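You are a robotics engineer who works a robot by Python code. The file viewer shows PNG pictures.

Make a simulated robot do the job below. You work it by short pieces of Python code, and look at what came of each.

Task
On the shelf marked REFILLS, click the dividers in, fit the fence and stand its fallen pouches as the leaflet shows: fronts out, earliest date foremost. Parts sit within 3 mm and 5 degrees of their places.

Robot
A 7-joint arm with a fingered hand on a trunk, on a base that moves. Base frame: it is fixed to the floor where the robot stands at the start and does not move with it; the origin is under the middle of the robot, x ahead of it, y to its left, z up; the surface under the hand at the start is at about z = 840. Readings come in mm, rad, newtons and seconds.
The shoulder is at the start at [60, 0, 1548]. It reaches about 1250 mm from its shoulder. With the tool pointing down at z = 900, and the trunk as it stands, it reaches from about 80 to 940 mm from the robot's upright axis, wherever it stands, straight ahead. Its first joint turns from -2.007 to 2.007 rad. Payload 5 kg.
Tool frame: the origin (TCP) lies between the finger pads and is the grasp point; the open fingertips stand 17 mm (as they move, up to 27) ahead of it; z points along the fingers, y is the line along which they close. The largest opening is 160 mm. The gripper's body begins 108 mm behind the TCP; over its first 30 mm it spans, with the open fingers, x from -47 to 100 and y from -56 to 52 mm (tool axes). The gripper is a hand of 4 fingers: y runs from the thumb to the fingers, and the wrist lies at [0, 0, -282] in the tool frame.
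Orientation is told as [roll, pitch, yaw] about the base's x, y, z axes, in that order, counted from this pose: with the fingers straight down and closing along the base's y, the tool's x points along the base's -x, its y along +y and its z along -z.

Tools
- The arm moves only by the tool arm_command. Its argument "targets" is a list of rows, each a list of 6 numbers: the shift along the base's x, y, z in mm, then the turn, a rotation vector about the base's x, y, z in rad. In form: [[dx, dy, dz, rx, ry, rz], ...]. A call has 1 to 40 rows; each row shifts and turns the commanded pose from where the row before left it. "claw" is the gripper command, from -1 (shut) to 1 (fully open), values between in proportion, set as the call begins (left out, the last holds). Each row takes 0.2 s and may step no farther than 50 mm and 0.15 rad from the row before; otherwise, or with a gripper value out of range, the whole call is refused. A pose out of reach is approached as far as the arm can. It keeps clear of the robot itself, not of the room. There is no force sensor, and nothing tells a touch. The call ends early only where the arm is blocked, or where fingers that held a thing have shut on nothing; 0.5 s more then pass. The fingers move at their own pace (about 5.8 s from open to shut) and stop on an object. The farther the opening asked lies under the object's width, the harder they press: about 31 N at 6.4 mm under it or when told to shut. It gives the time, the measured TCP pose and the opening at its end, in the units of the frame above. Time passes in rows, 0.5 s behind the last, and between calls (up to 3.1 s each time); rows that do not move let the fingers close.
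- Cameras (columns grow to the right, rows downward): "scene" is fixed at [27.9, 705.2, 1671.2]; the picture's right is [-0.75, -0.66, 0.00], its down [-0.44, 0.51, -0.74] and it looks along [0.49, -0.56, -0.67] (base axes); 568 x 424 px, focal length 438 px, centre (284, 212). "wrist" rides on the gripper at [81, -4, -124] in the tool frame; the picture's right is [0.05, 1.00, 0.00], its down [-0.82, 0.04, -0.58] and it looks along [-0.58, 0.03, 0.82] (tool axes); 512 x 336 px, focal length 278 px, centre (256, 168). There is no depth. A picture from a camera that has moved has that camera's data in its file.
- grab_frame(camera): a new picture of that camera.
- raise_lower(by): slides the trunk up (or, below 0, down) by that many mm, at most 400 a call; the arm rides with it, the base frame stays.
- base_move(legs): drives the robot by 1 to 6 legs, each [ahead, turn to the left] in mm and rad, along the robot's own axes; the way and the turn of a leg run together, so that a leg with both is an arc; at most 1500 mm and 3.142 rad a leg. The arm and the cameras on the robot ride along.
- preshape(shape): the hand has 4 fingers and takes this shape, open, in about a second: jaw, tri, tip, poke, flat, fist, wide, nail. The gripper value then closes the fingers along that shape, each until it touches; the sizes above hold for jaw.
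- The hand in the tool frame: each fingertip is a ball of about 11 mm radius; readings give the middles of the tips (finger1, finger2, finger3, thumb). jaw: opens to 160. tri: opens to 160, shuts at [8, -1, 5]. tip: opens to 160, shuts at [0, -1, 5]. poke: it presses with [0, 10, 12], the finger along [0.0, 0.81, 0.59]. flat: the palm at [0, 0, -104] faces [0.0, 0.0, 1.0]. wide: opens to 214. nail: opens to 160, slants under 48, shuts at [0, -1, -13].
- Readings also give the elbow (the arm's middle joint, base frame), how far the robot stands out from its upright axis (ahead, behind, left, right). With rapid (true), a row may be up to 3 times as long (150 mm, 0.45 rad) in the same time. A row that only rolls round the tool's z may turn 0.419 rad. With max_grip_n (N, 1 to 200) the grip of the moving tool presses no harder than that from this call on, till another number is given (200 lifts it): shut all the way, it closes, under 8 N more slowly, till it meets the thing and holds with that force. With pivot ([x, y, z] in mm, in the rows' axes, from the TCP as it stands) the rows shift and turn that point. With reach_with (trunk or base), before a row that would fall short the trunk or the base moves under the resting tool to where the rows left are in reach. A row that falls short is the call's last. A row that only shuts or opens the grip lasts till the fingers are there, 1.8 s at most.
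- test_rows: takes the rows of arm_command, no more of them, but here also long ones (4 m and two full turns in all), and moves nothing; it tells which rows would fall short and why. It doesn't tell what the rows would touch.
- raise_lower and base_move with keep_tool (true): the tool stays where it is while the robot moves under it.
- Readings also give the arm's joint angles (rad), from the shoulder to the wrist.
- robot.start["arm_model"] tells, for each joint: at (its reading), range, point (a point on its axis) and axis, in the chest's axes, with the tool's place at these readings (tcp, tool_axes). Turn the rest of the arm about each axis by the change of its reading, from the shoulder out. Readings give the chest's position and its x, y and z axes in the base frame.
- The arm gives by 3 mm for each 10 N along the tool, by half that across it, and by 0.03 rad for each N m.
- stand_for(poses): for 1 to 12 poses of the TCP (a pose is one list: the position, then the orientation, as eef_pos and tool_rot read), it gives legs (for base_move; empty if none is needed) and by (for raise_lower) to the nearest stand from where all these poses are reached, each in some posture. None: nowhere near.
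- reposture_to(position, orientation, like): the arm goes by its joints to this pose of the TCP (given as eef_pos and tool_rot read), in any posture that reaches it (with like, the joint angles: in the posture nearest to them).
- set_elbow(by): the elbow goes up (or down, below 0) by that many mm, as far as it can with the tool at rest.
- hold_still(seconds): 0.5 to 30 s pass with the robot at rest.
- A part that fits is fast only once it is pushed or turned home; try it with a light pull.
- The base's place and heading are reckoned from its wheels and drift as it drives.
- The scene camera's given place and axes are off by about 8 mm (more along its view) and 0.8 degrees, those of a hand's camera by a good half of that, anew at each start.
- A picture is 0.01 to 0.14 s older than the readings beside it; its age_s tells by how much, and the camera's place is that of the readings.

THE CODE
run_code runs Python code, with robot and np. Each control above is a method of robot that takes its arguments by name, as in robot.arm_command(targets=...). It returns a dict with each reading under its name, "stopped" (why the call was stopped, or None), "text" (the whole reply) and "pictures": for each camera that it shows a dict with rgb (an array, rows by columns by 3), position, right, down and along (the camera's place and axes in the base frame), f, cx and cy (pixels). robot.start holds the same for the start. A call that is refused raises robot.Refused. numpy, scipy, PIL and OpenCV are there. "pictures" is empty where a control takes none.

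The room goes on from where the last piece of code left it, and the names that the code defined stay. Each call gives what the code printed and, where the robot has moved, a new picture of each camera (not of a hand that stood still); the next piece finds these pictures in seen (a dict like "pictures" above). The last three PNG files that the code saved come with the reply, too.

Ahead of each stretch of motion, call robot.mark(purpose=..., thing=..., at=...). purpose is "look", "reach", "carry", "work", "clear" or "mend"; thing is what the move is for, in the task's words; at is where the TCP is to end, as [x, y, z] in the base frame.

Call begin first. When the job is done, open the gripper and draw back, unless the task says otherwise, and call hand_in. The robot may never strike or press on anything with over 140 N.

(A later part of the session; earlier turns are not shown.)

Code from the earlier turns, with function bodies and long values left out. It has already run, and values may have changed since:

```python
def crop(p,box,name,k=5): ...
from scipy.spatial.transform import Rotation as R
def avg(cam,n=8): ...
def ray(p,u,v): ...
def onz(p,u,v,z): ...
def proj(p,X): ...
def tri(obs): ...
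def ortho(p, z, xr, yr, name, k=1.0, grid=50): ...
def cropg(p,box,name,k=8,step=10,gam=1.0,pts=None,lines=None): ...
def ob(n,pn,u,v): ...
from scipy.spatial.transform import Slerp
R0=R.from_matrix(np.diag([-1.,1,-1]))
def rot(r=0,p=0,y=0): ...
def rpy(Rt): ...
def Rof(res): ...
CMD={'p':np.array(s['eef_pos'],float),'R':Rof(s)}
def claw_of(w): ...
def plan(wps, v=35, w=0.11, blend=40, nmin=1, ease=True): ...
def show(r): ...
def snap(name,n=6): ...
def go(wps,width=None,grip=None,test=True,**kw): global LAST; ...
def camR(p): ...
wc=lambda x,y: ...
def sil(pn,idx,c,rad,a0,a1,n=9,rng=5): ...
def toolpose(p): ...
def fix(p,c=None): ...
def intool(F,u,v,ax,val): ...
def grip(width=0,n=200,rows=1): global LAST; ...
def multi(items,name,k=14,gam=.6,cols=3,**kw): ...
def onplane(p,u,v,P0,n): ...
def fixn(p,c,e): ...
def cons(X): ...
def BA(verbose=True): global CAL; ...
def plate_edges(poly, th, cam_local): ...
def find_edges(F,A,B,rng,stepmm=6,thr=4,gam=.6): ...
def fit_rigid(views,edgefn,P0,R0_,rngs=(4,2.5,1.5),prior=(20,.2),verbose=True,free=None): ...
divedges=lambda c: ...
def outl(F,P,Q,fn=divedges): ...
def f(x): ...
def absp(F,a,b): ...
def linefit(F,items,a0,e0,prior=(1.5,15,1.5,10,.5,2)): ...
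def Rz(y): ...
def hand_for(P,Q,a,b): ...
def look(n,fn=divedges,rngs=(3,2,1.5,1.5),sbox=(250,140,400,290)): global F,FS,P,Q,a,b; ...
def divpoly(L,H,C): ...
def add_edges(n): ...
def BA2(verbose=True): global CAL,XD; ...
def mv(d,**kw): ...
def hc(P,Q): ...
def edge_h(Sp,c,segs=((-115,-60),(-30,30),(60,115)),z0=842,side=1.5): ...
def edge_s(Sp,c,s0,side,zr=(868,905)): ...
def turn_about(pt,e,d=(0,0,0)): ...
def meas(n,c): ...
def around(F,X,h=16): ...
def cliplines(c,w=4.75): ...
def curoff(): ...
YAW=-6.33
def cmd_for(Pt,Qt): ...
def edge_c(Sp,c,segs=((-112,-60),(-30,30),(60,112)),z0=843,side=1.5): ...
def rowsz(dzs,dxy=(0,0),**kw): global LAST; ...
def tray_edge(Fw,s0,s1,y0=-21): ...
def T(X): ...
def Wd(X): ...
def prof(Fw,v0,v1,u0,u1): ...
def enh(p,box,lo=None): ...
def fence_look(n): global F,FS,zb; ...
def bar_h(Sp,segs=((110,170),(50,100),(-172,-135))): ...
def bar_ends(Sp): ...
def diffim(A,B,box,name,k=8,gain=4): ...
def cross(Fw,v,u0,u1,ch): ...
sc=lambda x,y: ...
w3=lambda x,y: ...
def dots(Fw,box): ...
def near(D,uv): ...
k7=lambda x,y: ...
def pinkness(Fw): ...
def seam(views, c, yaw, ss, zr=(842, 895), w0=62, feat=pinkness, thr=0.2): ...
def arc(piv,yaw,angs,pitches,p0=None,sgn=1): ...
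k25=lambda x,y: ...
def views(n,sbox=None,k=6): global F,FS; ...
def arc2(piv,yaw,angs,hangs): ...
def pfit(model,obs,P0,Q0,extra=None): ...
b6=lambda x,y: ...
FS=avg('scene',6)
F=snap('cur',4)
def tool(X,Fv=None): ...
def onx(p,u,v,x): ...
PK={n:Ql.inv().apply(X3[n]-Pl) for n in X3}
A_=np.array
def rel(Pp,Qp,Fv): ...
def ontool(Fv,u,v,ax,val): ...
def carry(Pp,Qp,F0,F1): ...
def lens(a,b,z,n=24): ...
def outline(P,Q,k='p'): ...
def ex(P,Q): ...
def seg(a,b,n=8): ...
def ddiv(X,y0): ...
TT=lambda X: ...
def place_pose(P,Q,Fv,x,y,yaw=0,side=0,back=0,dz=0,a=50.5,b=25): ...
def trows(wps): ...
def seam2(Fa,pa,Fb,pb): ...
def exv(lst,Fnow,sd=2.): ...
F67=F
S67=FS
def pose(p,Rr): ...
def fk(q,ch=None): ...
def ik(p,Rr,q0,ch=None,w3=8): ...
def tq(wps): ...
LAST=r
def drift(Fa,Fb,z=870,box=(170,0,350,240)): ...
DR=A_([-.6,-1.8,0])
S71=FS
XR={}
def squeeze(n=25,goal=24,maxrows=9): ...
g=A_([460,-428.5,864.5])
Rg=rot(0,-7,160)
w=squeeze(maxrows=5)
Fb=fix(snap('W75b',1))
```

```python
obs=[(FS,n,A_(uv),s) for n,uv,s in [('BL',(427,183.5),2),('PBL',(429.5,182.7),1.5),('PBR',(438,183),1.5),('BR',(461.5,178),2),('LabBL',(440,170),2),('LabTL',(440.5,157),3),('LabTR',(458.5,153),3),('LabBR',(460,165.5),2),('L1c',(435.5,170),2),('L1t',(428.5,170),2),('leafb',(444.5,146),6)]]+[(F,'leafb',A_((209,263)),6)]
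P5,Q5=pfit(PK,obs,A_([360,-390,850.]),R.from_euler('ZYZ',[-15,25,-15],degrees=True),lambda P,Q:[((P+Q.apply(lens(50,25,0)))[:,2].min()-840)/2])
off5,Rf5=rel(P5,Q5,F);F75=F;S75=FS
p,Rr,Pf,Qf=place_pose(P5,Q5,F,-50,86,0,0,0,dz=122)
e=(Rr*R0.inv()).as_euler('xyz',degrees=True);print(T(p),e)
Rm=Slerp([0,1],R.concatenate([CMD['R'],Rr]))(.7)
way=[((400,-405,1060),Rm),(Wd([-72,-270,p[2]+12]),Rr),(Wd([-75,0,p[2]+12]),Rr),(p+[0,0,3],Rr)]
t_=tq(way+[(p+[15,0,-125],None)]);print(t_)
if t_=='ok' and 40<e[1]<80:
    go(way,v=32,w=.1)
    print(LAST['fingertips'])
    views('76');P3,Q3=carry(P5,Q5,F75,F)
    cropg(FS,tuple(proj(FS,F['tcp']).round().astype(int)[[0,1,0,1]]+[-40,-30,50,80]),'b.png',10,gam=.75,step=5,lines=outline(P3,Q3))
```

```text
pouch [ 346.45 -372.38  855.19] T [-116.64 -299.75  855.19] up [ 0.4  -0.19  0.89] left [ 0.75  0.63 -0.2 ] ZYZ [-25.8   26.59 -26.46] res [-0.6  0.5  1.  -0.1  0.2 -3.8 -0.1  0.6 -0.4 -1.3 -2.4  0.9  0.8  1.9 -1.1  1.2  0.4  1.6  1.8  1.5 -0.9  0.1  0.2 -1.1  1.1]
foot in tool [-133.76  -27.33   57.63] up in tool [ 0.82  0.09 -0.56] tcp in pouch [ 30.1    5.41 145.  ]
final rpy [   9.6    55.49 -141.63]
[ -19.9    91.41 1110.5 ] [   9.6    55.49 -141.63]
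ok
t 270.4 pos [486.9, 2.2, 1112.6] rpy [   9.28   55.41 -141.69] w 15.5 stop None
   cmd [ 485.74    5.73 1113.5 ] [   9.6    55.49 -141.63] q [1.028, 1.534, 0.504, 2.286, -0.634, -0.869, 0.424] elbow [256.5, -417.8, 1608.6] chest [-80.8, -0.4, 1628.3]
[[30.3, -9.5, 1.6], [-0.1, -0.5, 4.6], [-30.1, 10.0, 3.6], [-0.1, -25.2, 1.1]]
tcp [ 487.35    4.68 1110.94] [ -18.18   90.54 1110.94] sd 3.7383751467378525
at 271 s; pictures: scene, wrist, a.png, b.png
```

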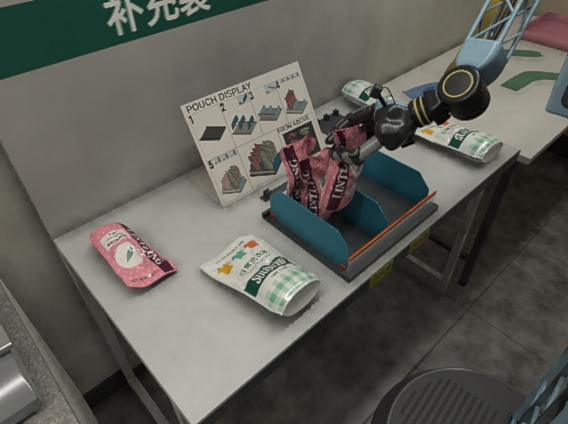

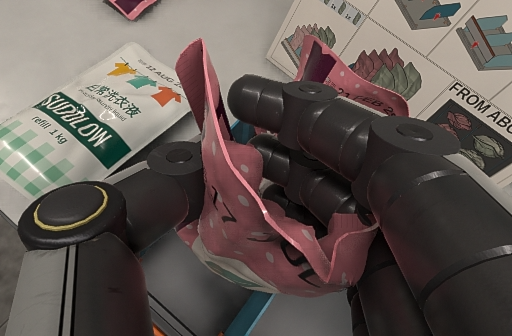

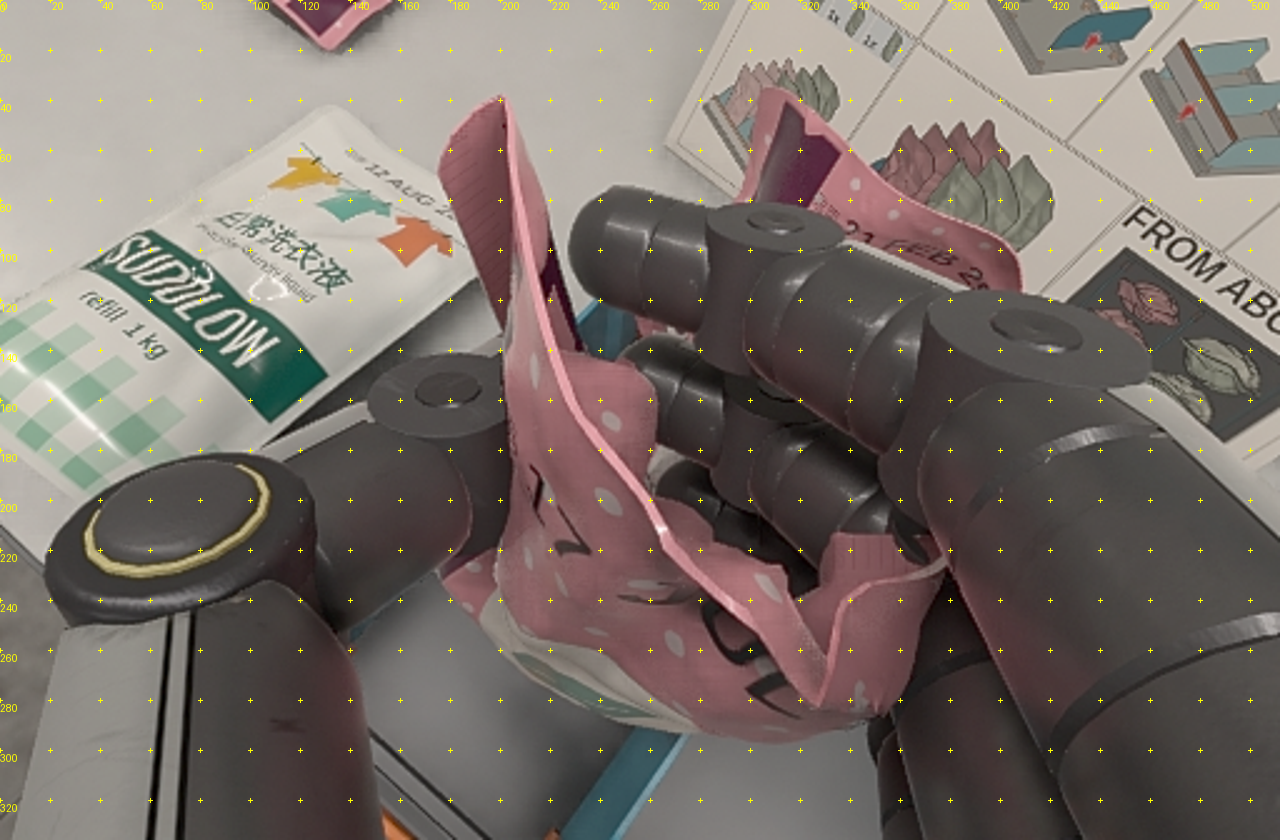

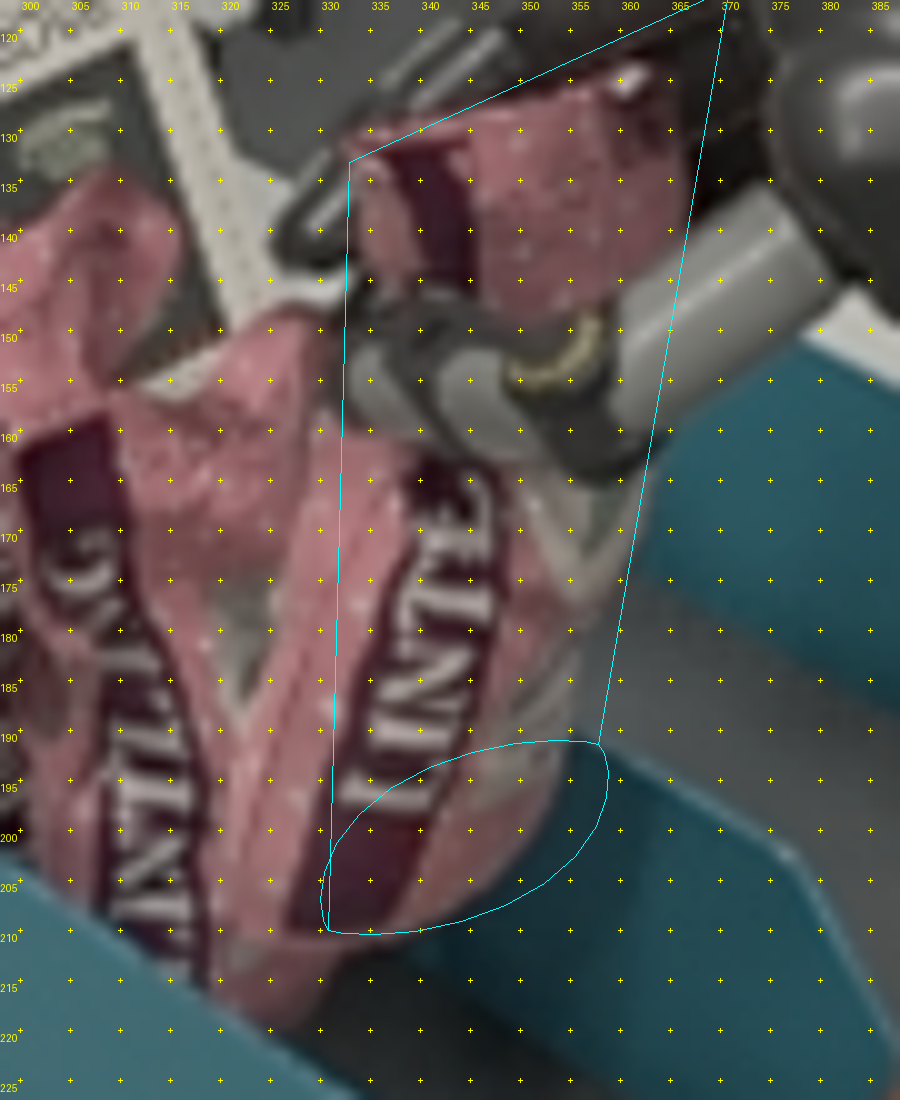

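```python
obs=[(FS,n,A_(uv),s) for n,uv,s in [('BL',(321,211),1),('PBL',(326.3,210),1),('PBR',(336.5,208.5),2),('LabBL',(344.5,198.5),2.5),('L1c',(341,198),2),('L1t',(332,197.7),2),('Nc',(345,182),3),('LabTL',(348,187.5),3)]]+[(F,'leafb',A_((204,260)),5)]
P6,Q6=pfit(PK,obs,P3,Q3,lambda P,Q:(P+Q.apply(off5)-F['tcp'])/5)
off6,_=rel(P6,Q6,F);print('tilt',(Rz(-YAW)*Q6).as_euler('xyz',degrees=True));F76=F
p,Rr,Pf,Qf=place_pose(P6,Q6,F,-46,84,0,-1,1,dz=115)
def handpts(tp):
    out=[]
    for t in tp[:3]:
        d=t+[0,22-.24*(t[1]-10),-21];m=A_([t[0],45+.42*(t[1]-10),-53]);out+=[t,d,m]
    t=tp[3];out+=[t,t+[0,-10,-21],A_([0,-58+.4*(t[1]+18),-56])]
    return A_(out)
print(TT(p+Rr.apply(handpts(F['tips']))))
print('2nd top',T(tri([(F67,133,35),(S67,297,162)])[0]),T(tri([(F67,284,28),(S71,331,148)])[0]),T(tri([(F67,189,27),(S67,309,158)])[0]),T(tri([(F67,232,127),(S71,325,183)])[0]))
go([(p+[0,0,3],Rr)],v=15,w=.06)
views('77');P3,Q3=carry(P6,Q6,F76,F)
cropg(FS,tuple(proj(FS,F['tcp']).round().astype(int)[[0,1,0,1]]+[-40,-30,50,80]),'b.png',10,gam=.75,step=5,lines=outline(P3,Q3))
```

```text
pouch [463.72  32.36 966.42] T [-44.72 115.45 966.42] up [-0.08 -0.22  0.97] left [0.16 0.96 0.23] ZYZ [-109.41   13.8    99.88] res [-0.6 -1.3  0.5  0.6 -0.2  0.8 -0.1 -1.2  0.1  2.2  2.   1.5 -0.9 -0.7 -1.3 -2.5 -0.4 -1.4 -0.9 -1.  -0.2]
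foot in tool [-119.64  -49.02   74.12] up in tool [ 0.68  0.24 -0.69] tcp in pouch [ 33.89  11.09 144.71]
final rpy [  19.38   43.16 -130.83]
tilt [13.6  -2.34 -3.48]
[[  -1.92  123.53 1120.04]
 [   2.34   97.43 1141.33]
 [  -5.89   72.21 1169.8 ]
 [  -7.08   99.43 1099.86]
 [  -4.23   74.88 1120.63]
 [ -16.34   50.86 1150.47]
 [ -13.6    73.18 1083.14]
 [ -12.39   50.44 1103.3 ]
 [ -26.21   29.31 1131.56]
 [ -25.41  115.98 1096.32]
 [ -45.1   116.19 1108.7 ]
 [ -84.46  122.69 1127.97]]
2nd top [  58.44  145.02 1053.86] [  55.97   24.97 1043.61] [  53.17  110.18 1055.34] [ 21.65  78.27 975.62]
t 272.2 pos [497.3, 7.9, 1104.3] rpy [  18.74   41.83 -131.26] w 14.0 stop None
   cmd [ 496.66   10.76 1106.29] [  19.03   41.77 -131.06] q [0.799, 1.408, 0.483, 2.306, -0.302, -0.915, 0.276] elbow [339.7, -342.1, 1672.3] chest [-80.7, -0.2, 1628.2]
tcp [ 497.32    8.94 1102.63] [  -8.74   95.88 1102.63] sd 4.378876375077145
at 273 s; pictures: scene, wrist, a.png, b.png
```

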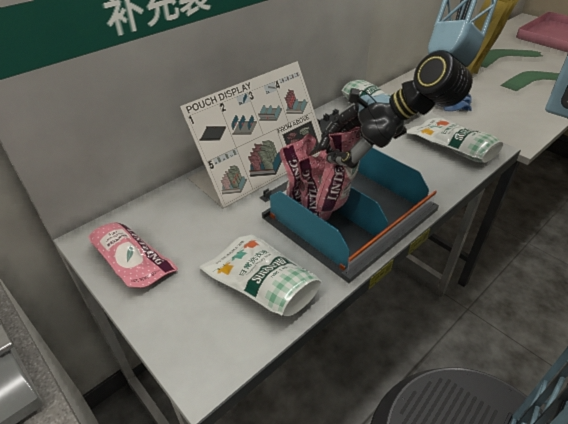

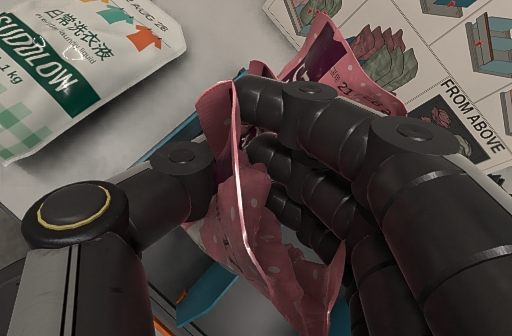

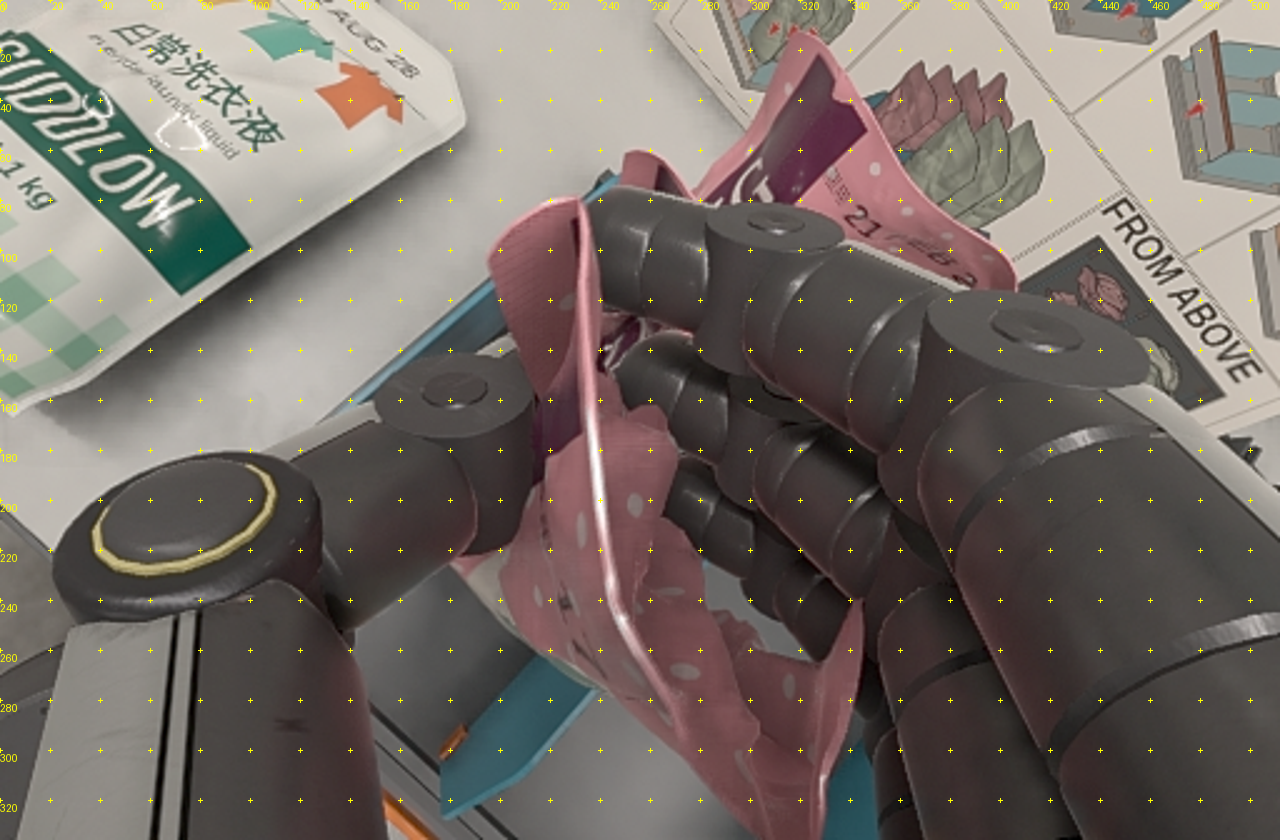

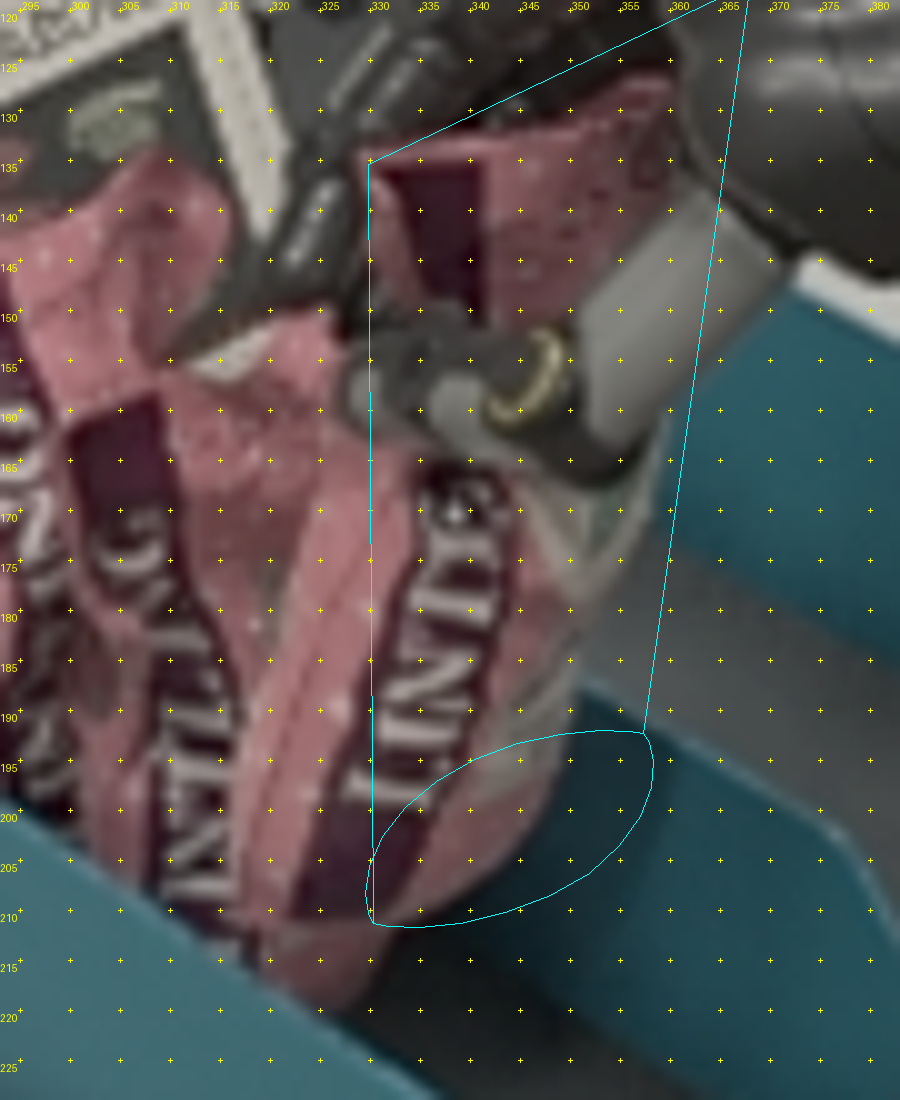

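```python
obs=[(FS,n,A_(uv),s) for n,uv,s in [('BL',(316.8,211.5),1),('PBL',(321.5,211),1),('PBR',(331.8,210.5),2),('LabBL',(340.3,199.3),2.5),('L1c',(336.3,199.5),2),('L1t',(327.5,198.8),2),('Nc',(341,183.3),3),('LabTL',(343.5,188.5),3)]]
piv=F['tcp']+F['R'].apply((F['tips'][1]+F['tips'][3])/2)-DR
piv_p=Q5.inv().apply(F75['tcp']+F75['R'].apply((F75['tips'][1]+F75['tips'][3])/2)-P5);print(T(piv),piv_p)
sw=np.cross(F['R'].apply([0,1,0]),[0,0,1]);sw/=np.linalg.norm(sw)
for wc in (1e-3,1/3):
    P7,Q7=pfit(PK,obs,P3,Q3,lambda P,Q:np.r_[(P+Q.apply(piv_p)-piv)/5,((P+Q.apply([0,0,78])-piv)@sw)*wc]);print('tilt',(Rz(-YAW)*Q7).as_euler('xyz',degrees=True),'com off',(P7+Q7.apply([0,0,78])-piv),Q7.inv().apply(piv-P7))
cropg(FS,(300,120,380,225),'b.png',10,gam=.75,step=5,lines=outline(P7,Q7))
```

```text
[ -14.75  107.24 1097.7 ] [ 23.43  17.79 142.88]
pouch [470.19  36.18 959.2 ] T [-38.71 119.96 959.2 ] up [-0.07 -0.24  0.97] left [0.24 0.94 0.25] ZYZ [-105.95   14.32   91.6 ] res [-1.2 -0.8  1.1  0.4  0.2  0.1 -0.4 -0.5 -0.1  1.9  1.4  1.3 -1.5 -0.7 -1.3 -2.2 -1.  -1.6  0.9  0. ]
tilt [14.32 -0.39 -8.08] com off [-27.71  -3.27 -62.93] [ 26.46  25.27 136.31]
pouch [484.77  31.4  956.14] T [-23.69 116.82 956.14] up [-0.11 -0.2   0.97] left [-0.    0.98  0.2 ] ZYZ [-118.05   13.28  117.61] res [-1.5  0.7  0.9  0.5 -1.  -1.7 -1.3 -1.8 -0.   1.2  2.2  1.9 -1.9 -0.6 -2.2 -2.7 -0.  -0.3  0.7  5.4]
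tilt [11.82 -6.11  5.26] com off [-16.26  -5.32 -65.65] [ 23.05  18.51 139.06]
at 273 s; pictures: b.png
```

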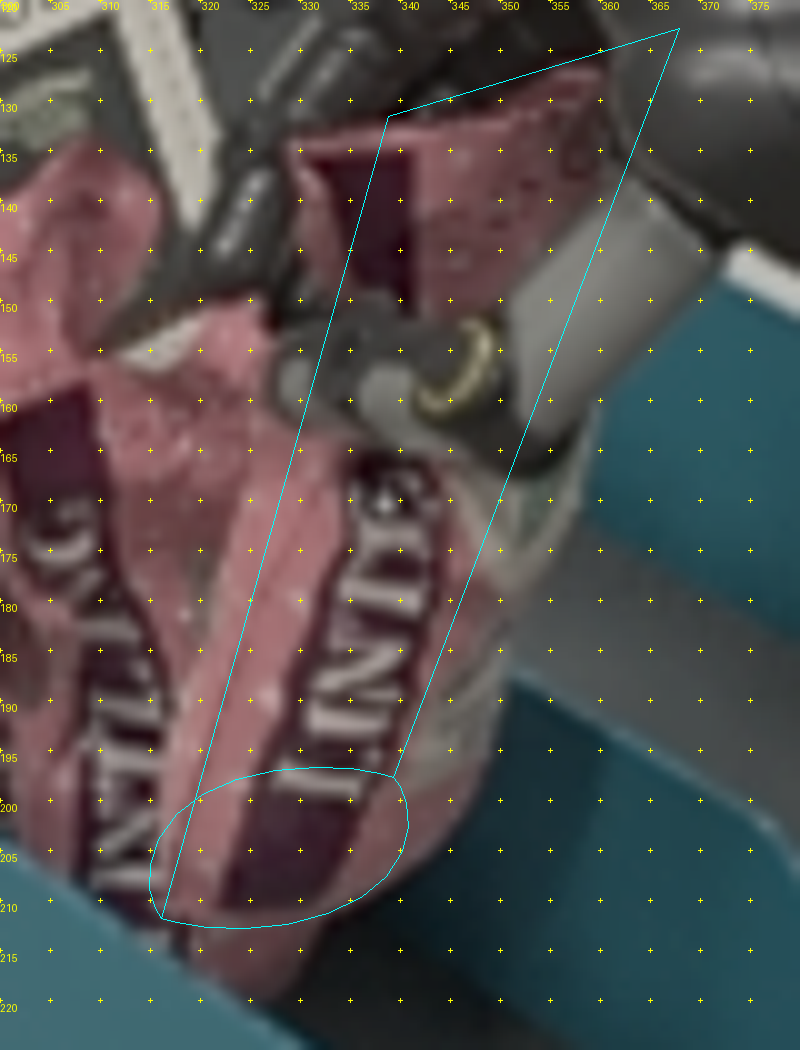

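```python
PK['SE']=A_([-27,22,42.])
P7,Q7=pfit(PK,obs+[(F,'SE',A_((181,222)),2.5)],P3,Q3,lambda P,Q:np.r_[(P+Q.apply(piv_p)-piv)/5]);print('tilt',(Rz(-YAW)*Q7).as_euler('xyz',degrees=True),'com off',(P7+Q7.apply([0,0,78])-piv),Q7.inv().apply(piv-P7))
BODY=[lens(50.5,25,0),lens(55,31,40),lens(56,29,75)]
cropg(FS,(300,120,380,225),'b.png',10,gam=.75,step=5,lines=[P7+Q7.apply(l) for l in BODY])
cropg(F,(140,150,360,336),'a.png',5,gam=.7,step=10,lines=[P7+Q7.apply(l) for l in BODY])
b=TT(P7+Q7.apply(np.vstack(BODY)));print(b.min(0),b.max(0))
```

```text
pouch [492.41  17.37 944.34] T [-14.55 103.71 944.34] up [-0.17 -0.19  0.97] left [0.01 0.98 0.19] ZYZ [-131.71   14.57  130.29] res [-0.1 -0.8  2.2 -0.4 -0.5 -1.8 -0.5 -1.   0.9  2.1  3.3  2.6 -0.6  0.6 -1.1 -1.7 -1.7 -8.7 -0.2 -2.8 -1.6]
tilt [11.21 -9.36  4.  ] com off [-13.24 -18.18 -77.87] [ 24.99  32.89 147.74]
[-54.02  33.66 934.44] [  10.14  153.02 1027.93]
at 273 s; pictures: b.png, a.png
```

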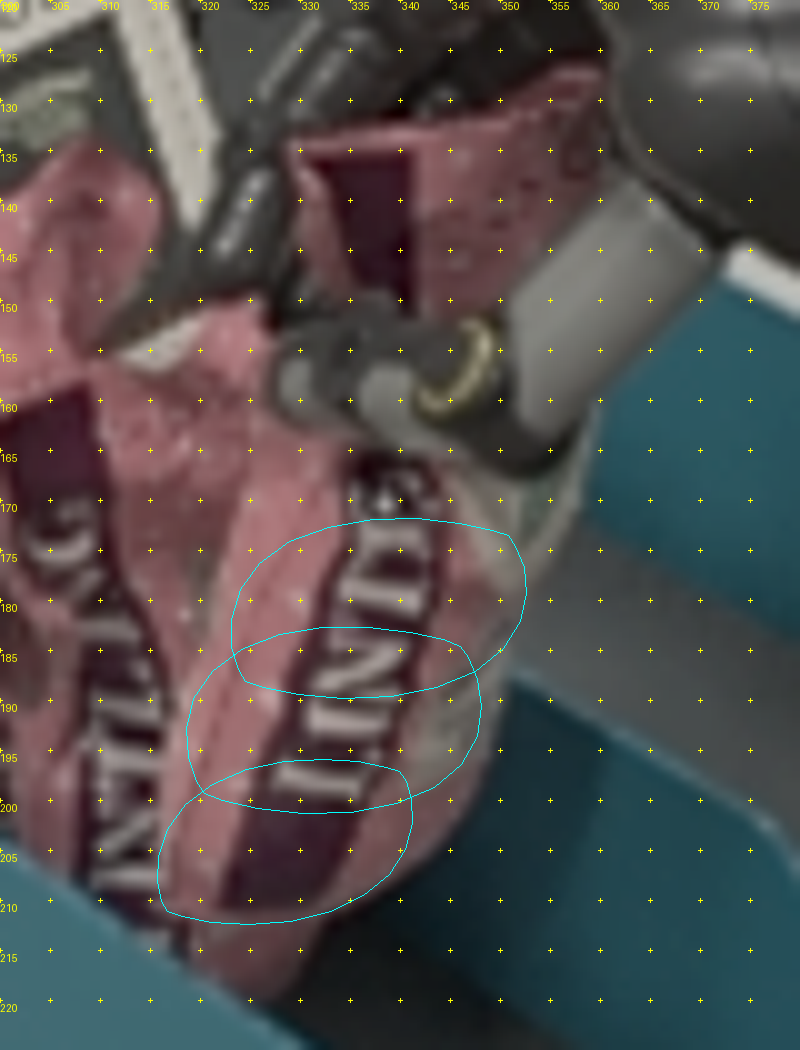

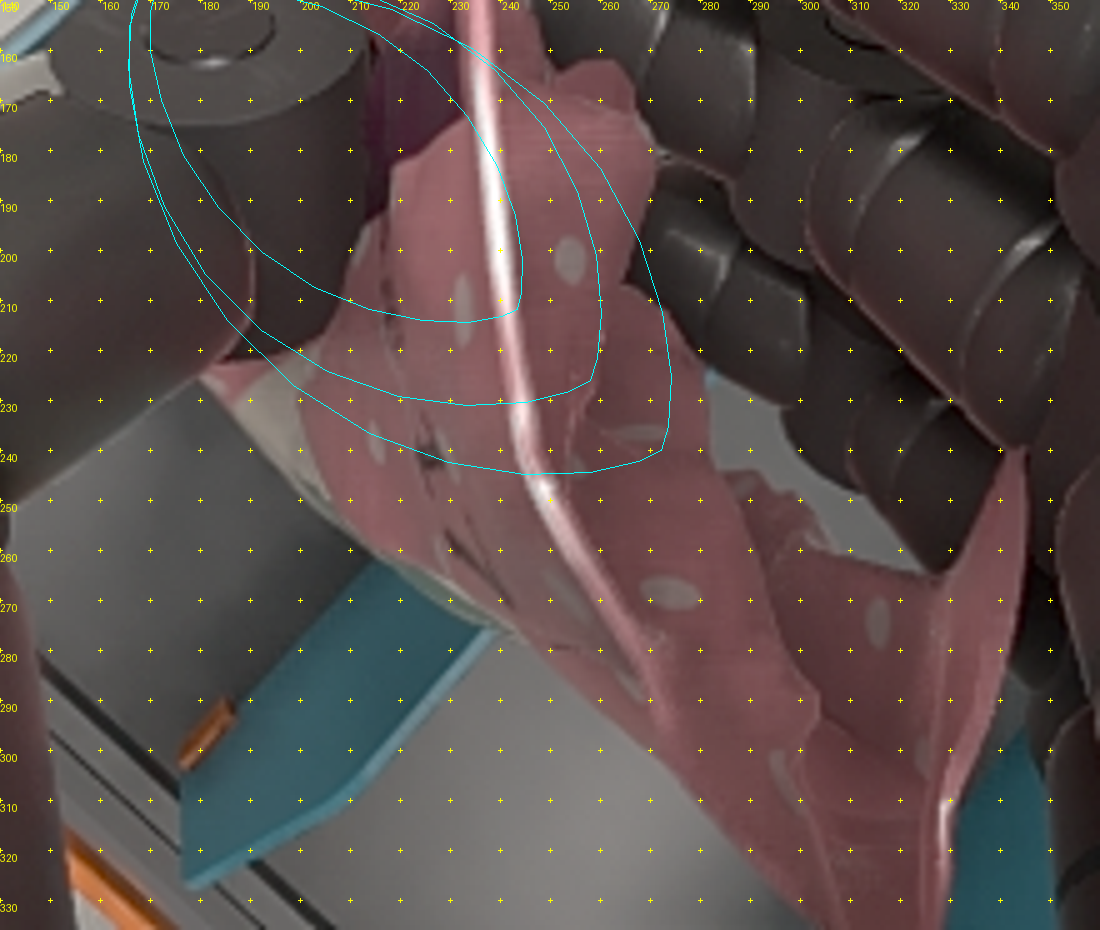

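```python
print(PK['PBL'],PK['PBR'],PK['LabBL'],PK['L1c'],PK['L1t'])
PK['PBR']=A_([-22.5,22,3.5]);PK['PBL']=A_([-10,42.5,3.5])
P7,Q7=pfit(PK,obs+[(FS,'BR',A_((345,198)),3)],P3,Q3,lambda P,Q:np.r_[(P+Q.apply(piv_p)-piv)/5,((P+Q.apply([-3,0,78])-piv)@sw)/8]);print('tilt',(Rz(-YAW)*Q7).as_euler('xyz',degrees=True),'com off',(P7+Q7.apply([0,0,78])-piv),Q7.inv().apply(piv-P7))
cropg(FS,(300,120,380,225),'b.png',10,gam=.6,step=5,lines=[P7+Q7.apply(l) for l in BODY])
cropg(F,(140,150,360,336),'a.png',5,gam=.7,step=10,lines=[P7+Q7.apply(l) for l in BODY])
b=TT(P7+Q7.apply(np.vstack(BODY)));print(b.min(0),b.max(0))
```

```text
[-10.    42.44   4.86] [-21.    21.09   8.88] [-28.    15.15  46.09] [-29.31  26.85  42.88] [-19.45  41.99  43.31]
pouch [479.84  27.12 956.09] T [-28.12 112.02 956.09] up [-0.11 -0.16  0.98] left [0.14 0.97 0.17] ZYZ [-124.63   11.15  116.08] res [-0.7 -1.4  1.3  0.3 -0.4  1.1 -0.8 -1.2 -0.1  1.7  1.7  1.9 -1.9 -0.2 -1.8 -2.2 -0.6  0.4 -0.6 -0.6  0.7  2.9]
tilt [10.04 -4.88 -2.65] com off [-21.33  -6.19 -65.08] [ 25.56  20.3  138.53]
[-63.86  44.13 947.32] [  -0.93  161.73 1039.4 ]
at 273 s; pictures: b.png, a.png
```

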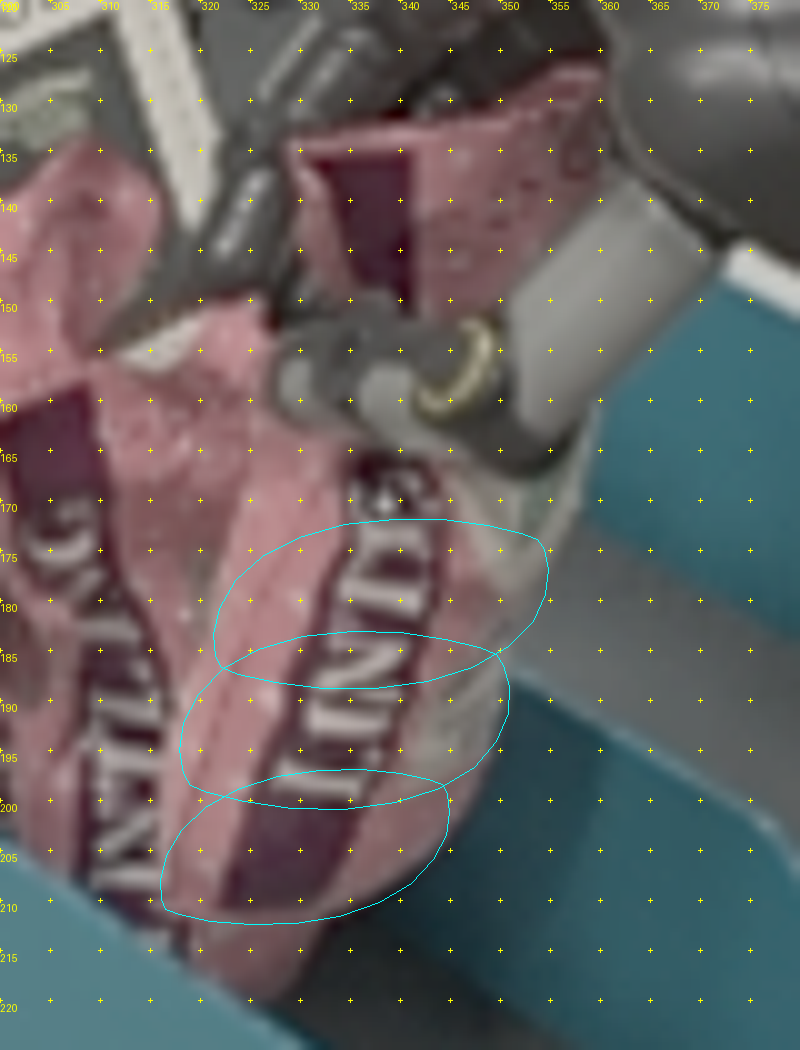

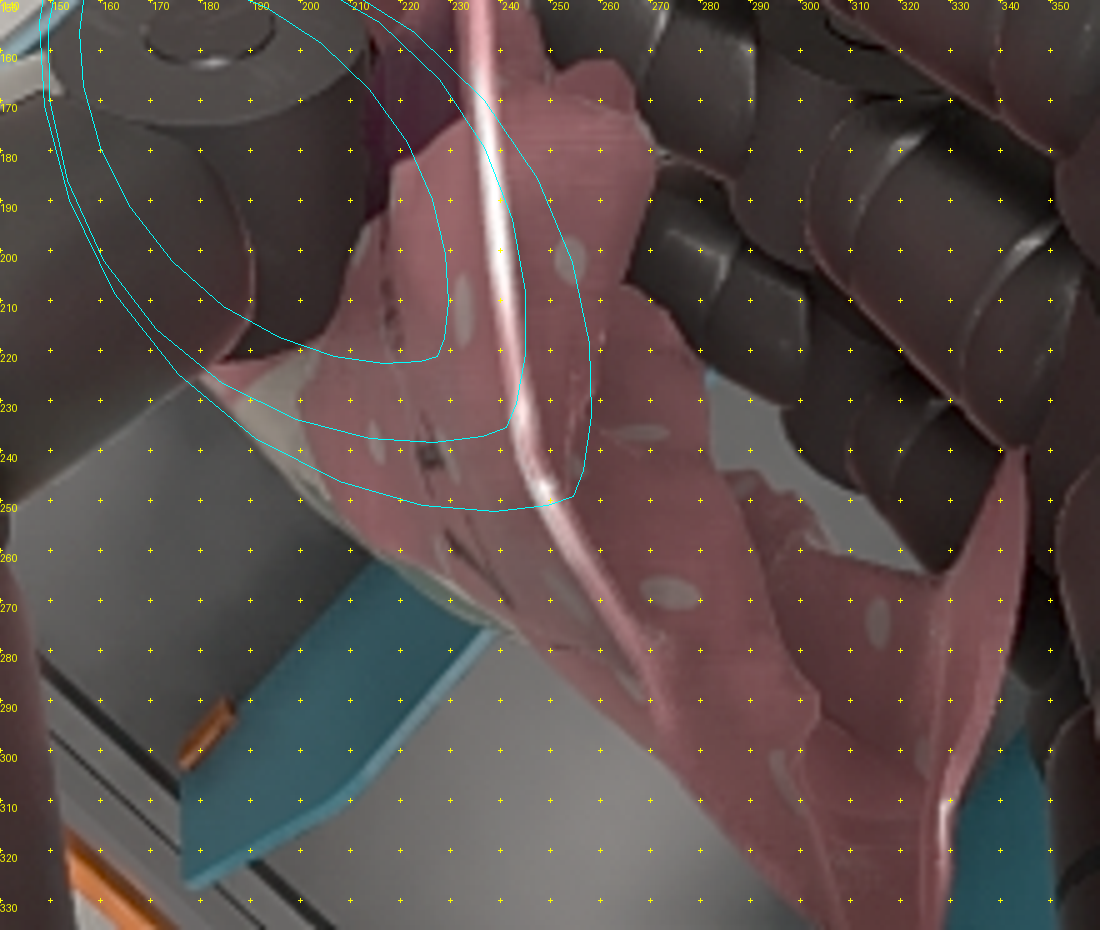

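```python
F77=F
def land(P,Q,Fv,x,y,a=50.5,b=25,yawfix=1.,rigid=.5):
    ft=P+Q.apply(lens(a,b,0,48));lo=ft[ft[:,2].argmin()]
    d=Wd([x,y,0])-P;d[2]=843.5-lo[2]
    p1=Fv['tcp']+d
    e=(Rz(-YAW)*Q).as_euler('xyz',degrees=True)
    D=Rz(YAW+e[2]*(1-yawfix))*Q.inv();c=lo+d
    p2=c+D.apply(p1-c);print('land',T(p1),'righted',T(p2),'foot',T(c+D.apply(P+d-c)))
    return p1,p2,R.from_rotvec(D.as_rotvec()*rigid)*CMD['R']
p1,p2,R2=land(P7,Q7,F,-31,94)
o_=CMD['p']-F['tcp'];print(o_)
robot.mark(purpose="carry",thing="pink pouch 17 JUL 28",at=[float(x) for x in p2])
go([(A_([p1[0]+o_[0]-2,p1[1]+o_[1],CMD['p'][2]-3]),None),(p1+o_+[-2,0,25],None),(p1+o_+[0,0,-2],None)],v=18,blend=8)
Fa=fix(snap('W78a',1))
go([(p2+o_+[0,0,-3],R2)],v=7,w=.04)
views('78');cropg(FS,(290,140,390,250),'b.png',10,gam=.7,step=5,lines=[Wd([-31,95,843.5])+Rz(YAW).apply(l) for l in BODY])
```

```text
land [-11.62  77.86 998.83] righted [ -0.04 104.99 988.25] foot [-32.53  94.84 843.5 ]
[-0.66  1.82  3.67]
t 274.8 pos [489.2, -8.3, 999.4] rpy [  18.68   41.71 -131.38] w 14.0 stop None
   cmd [ 491.81   -6.84 1000.5 ] [  19.03   41.77 -131.06] q [0.827, 1.602, 0.41, 2.121, -0.433, -0.894, 0.279] elbow [329.0, -353.9, 1573.8] chest [-81.2, 0.0, 1628.3]
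t 276.7 pos [504.9, 15.6, 989.6] rpy [  19.31   35.81 -129.89] w 14.0 stop None
   cmd [506.3   18.86 988.91] [  19.87   36.23 -129.42] q [0.689, 1.578, 0.428, 2.098, -0.237, -0.897, 0.222] elbow [377.9, -304.5, 1586.4] chest [-81.3, -0.5, 1628.5]
tcp [506.03  16.43 989.1 ] [ -0.9  104.28 989.1 ] sd 3.4078458333871677
at 277 s; pictures: scene, wrist, a.png, b.png
```

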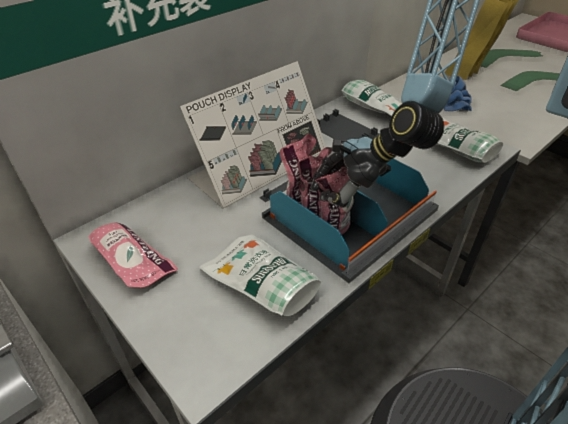

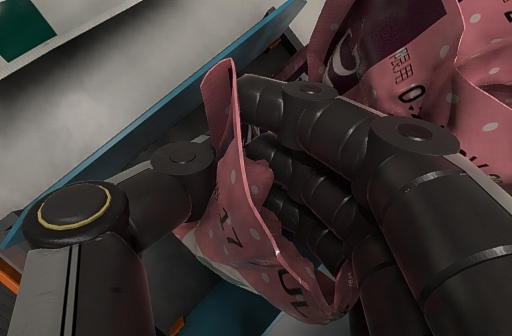

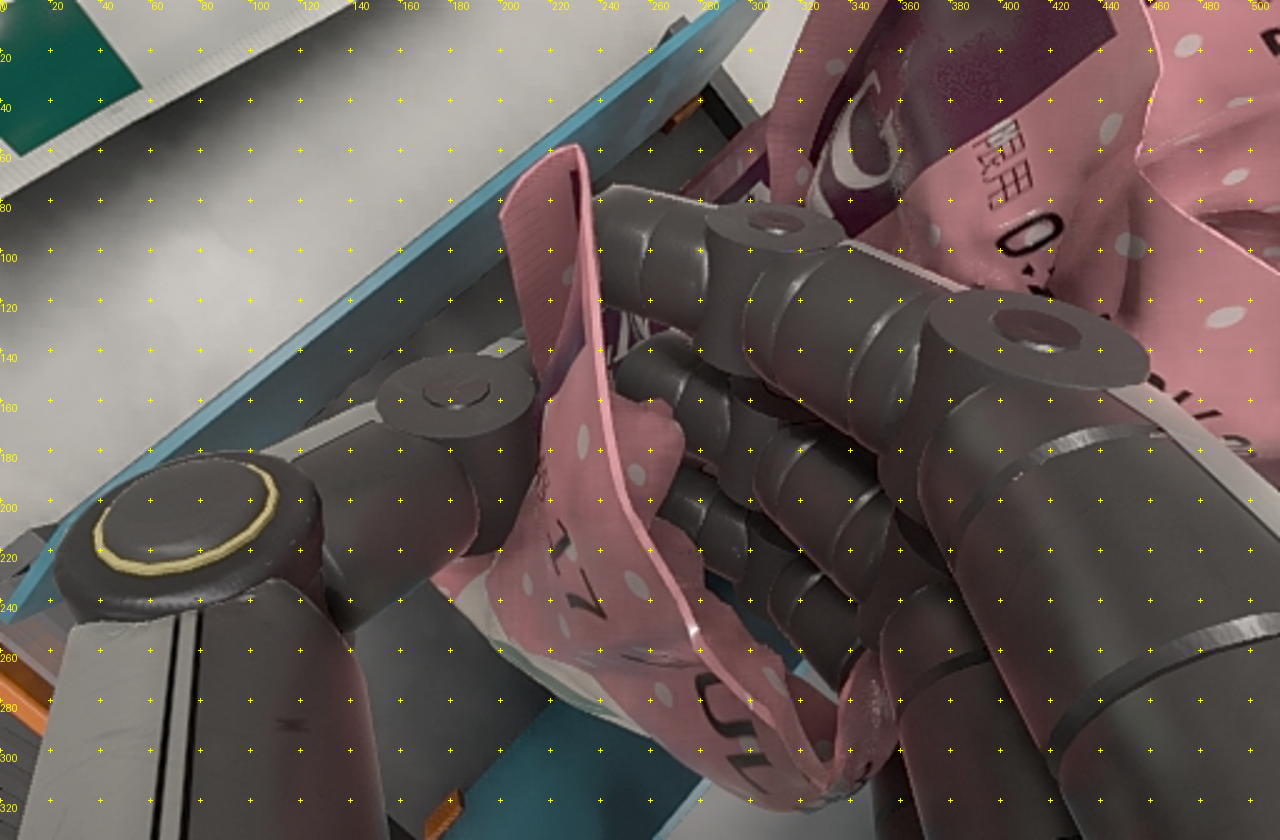

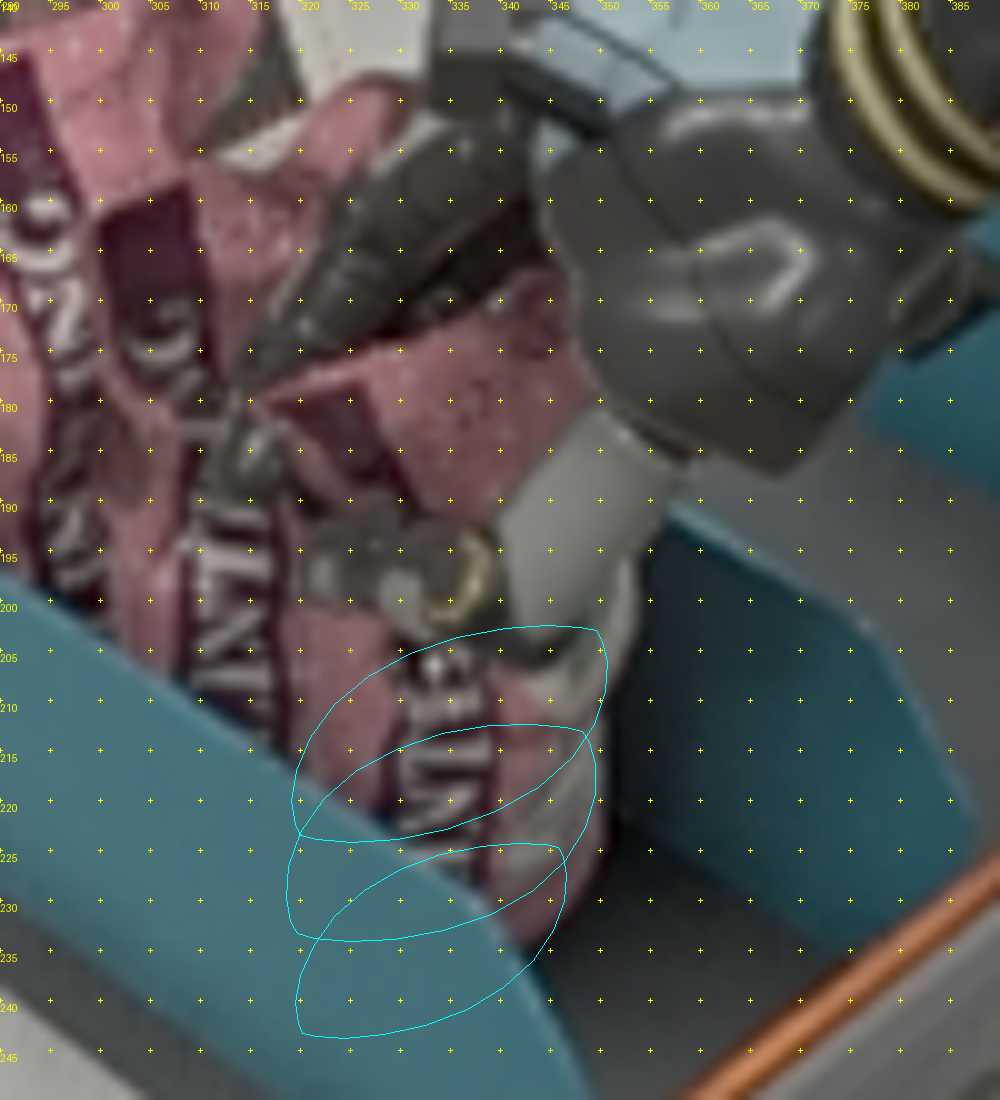

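```python
robot.mark(purpose="clear",thing="pink pouch 17 JUL 28",at=[float(x) for x in CMD['p']+[-45,-20,120]])
print((Rz(-YAW)*F['R']).as_matrix().T)
mv((-12,-2,-1),width=45,nmin=6,ease=False);print(LAST['fingertips'])
Fa=fix(snap('W79a',1))
mv((-16,-10,4),width=95,nmin=9,ease=False);print(LAST['fingertips'])
views('79');cropg(FS,(290,140,390,250),'b.png',10,gam=.7,step=5,lines=[Wd([-31,95,843.5])+Rz(YAW).apply(l) for l in BODY[:1]])
print(TT(F['tcp']+F['R'].apply(handpts(F['tips']))))
```

```text
[[ 0.45  0.68  0.58]
 [ 0.68 -0.68  0.27]
 [ 0.58  0.27 -0.77]]
t 278.6 pos [493.6, 18.0, 985.8] rpy [  19.77   36.21 -129.6 ] w 32.4 stop None
   cmd [494.16  18.19 987.91] [  19.87   36.23 -129.42] q [0.696, 1.595, 0.417, 2.11, -0.258, -0.929, 0.22] elbow [373.1, -306.2, 1577.4] chest [-81.1, -0.3, 1628.3]
[[29.6, 20.3, 4.1], [-0.3, 28.2, 5.1], [-30.2, 26.0, 5.1], [0.0, -17.5, -0.5]]
t 281.2 pos [476.9, 10.3, 987.6] rpy [  20.17   36.21 -129.55] w 95.8 stop None
   cmd [477.15  10.02 991.91] [  19.87   36.23 -129.42] q [0.719, 1.597, 0.396, 2.14, -0.288, -0.956, 0.216] elbow [363.0, -317.1, 1572.4] chest [-80.9, -0.4, 1628.4]
[[30.3, 58.3, 5.9], [0.1, 57.9, 7.2], [-30.7, 57.5, 6.6], [0.0, -59.1, 3.7]]
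tcp [476.08  10.87 988.8 ] [-30.06  95.45 988.8 ] sd 4.041873383837835
[[  26.16   77.79 1018.45]
 [  20.78   64.87 1037.25]
 [  -3.95   56.71 1065.  ]
 [  13.37   58.    999.51]
 [   8.06   45.01 1018.34]
 [ -17.35   36.4  1047.11]
 [  -0.8    37.27  981.66]
 [  -6.05   24.22 1000.51]
 [ -31.01   15.68 1028.87]
 [ -67.81  136.81  969.56]
 [ -86.99  137.83  982.68]
 [-113.48  130.76 1010.51]]
at 282 s; pictures: scene, wrist, a.png, b.png
```

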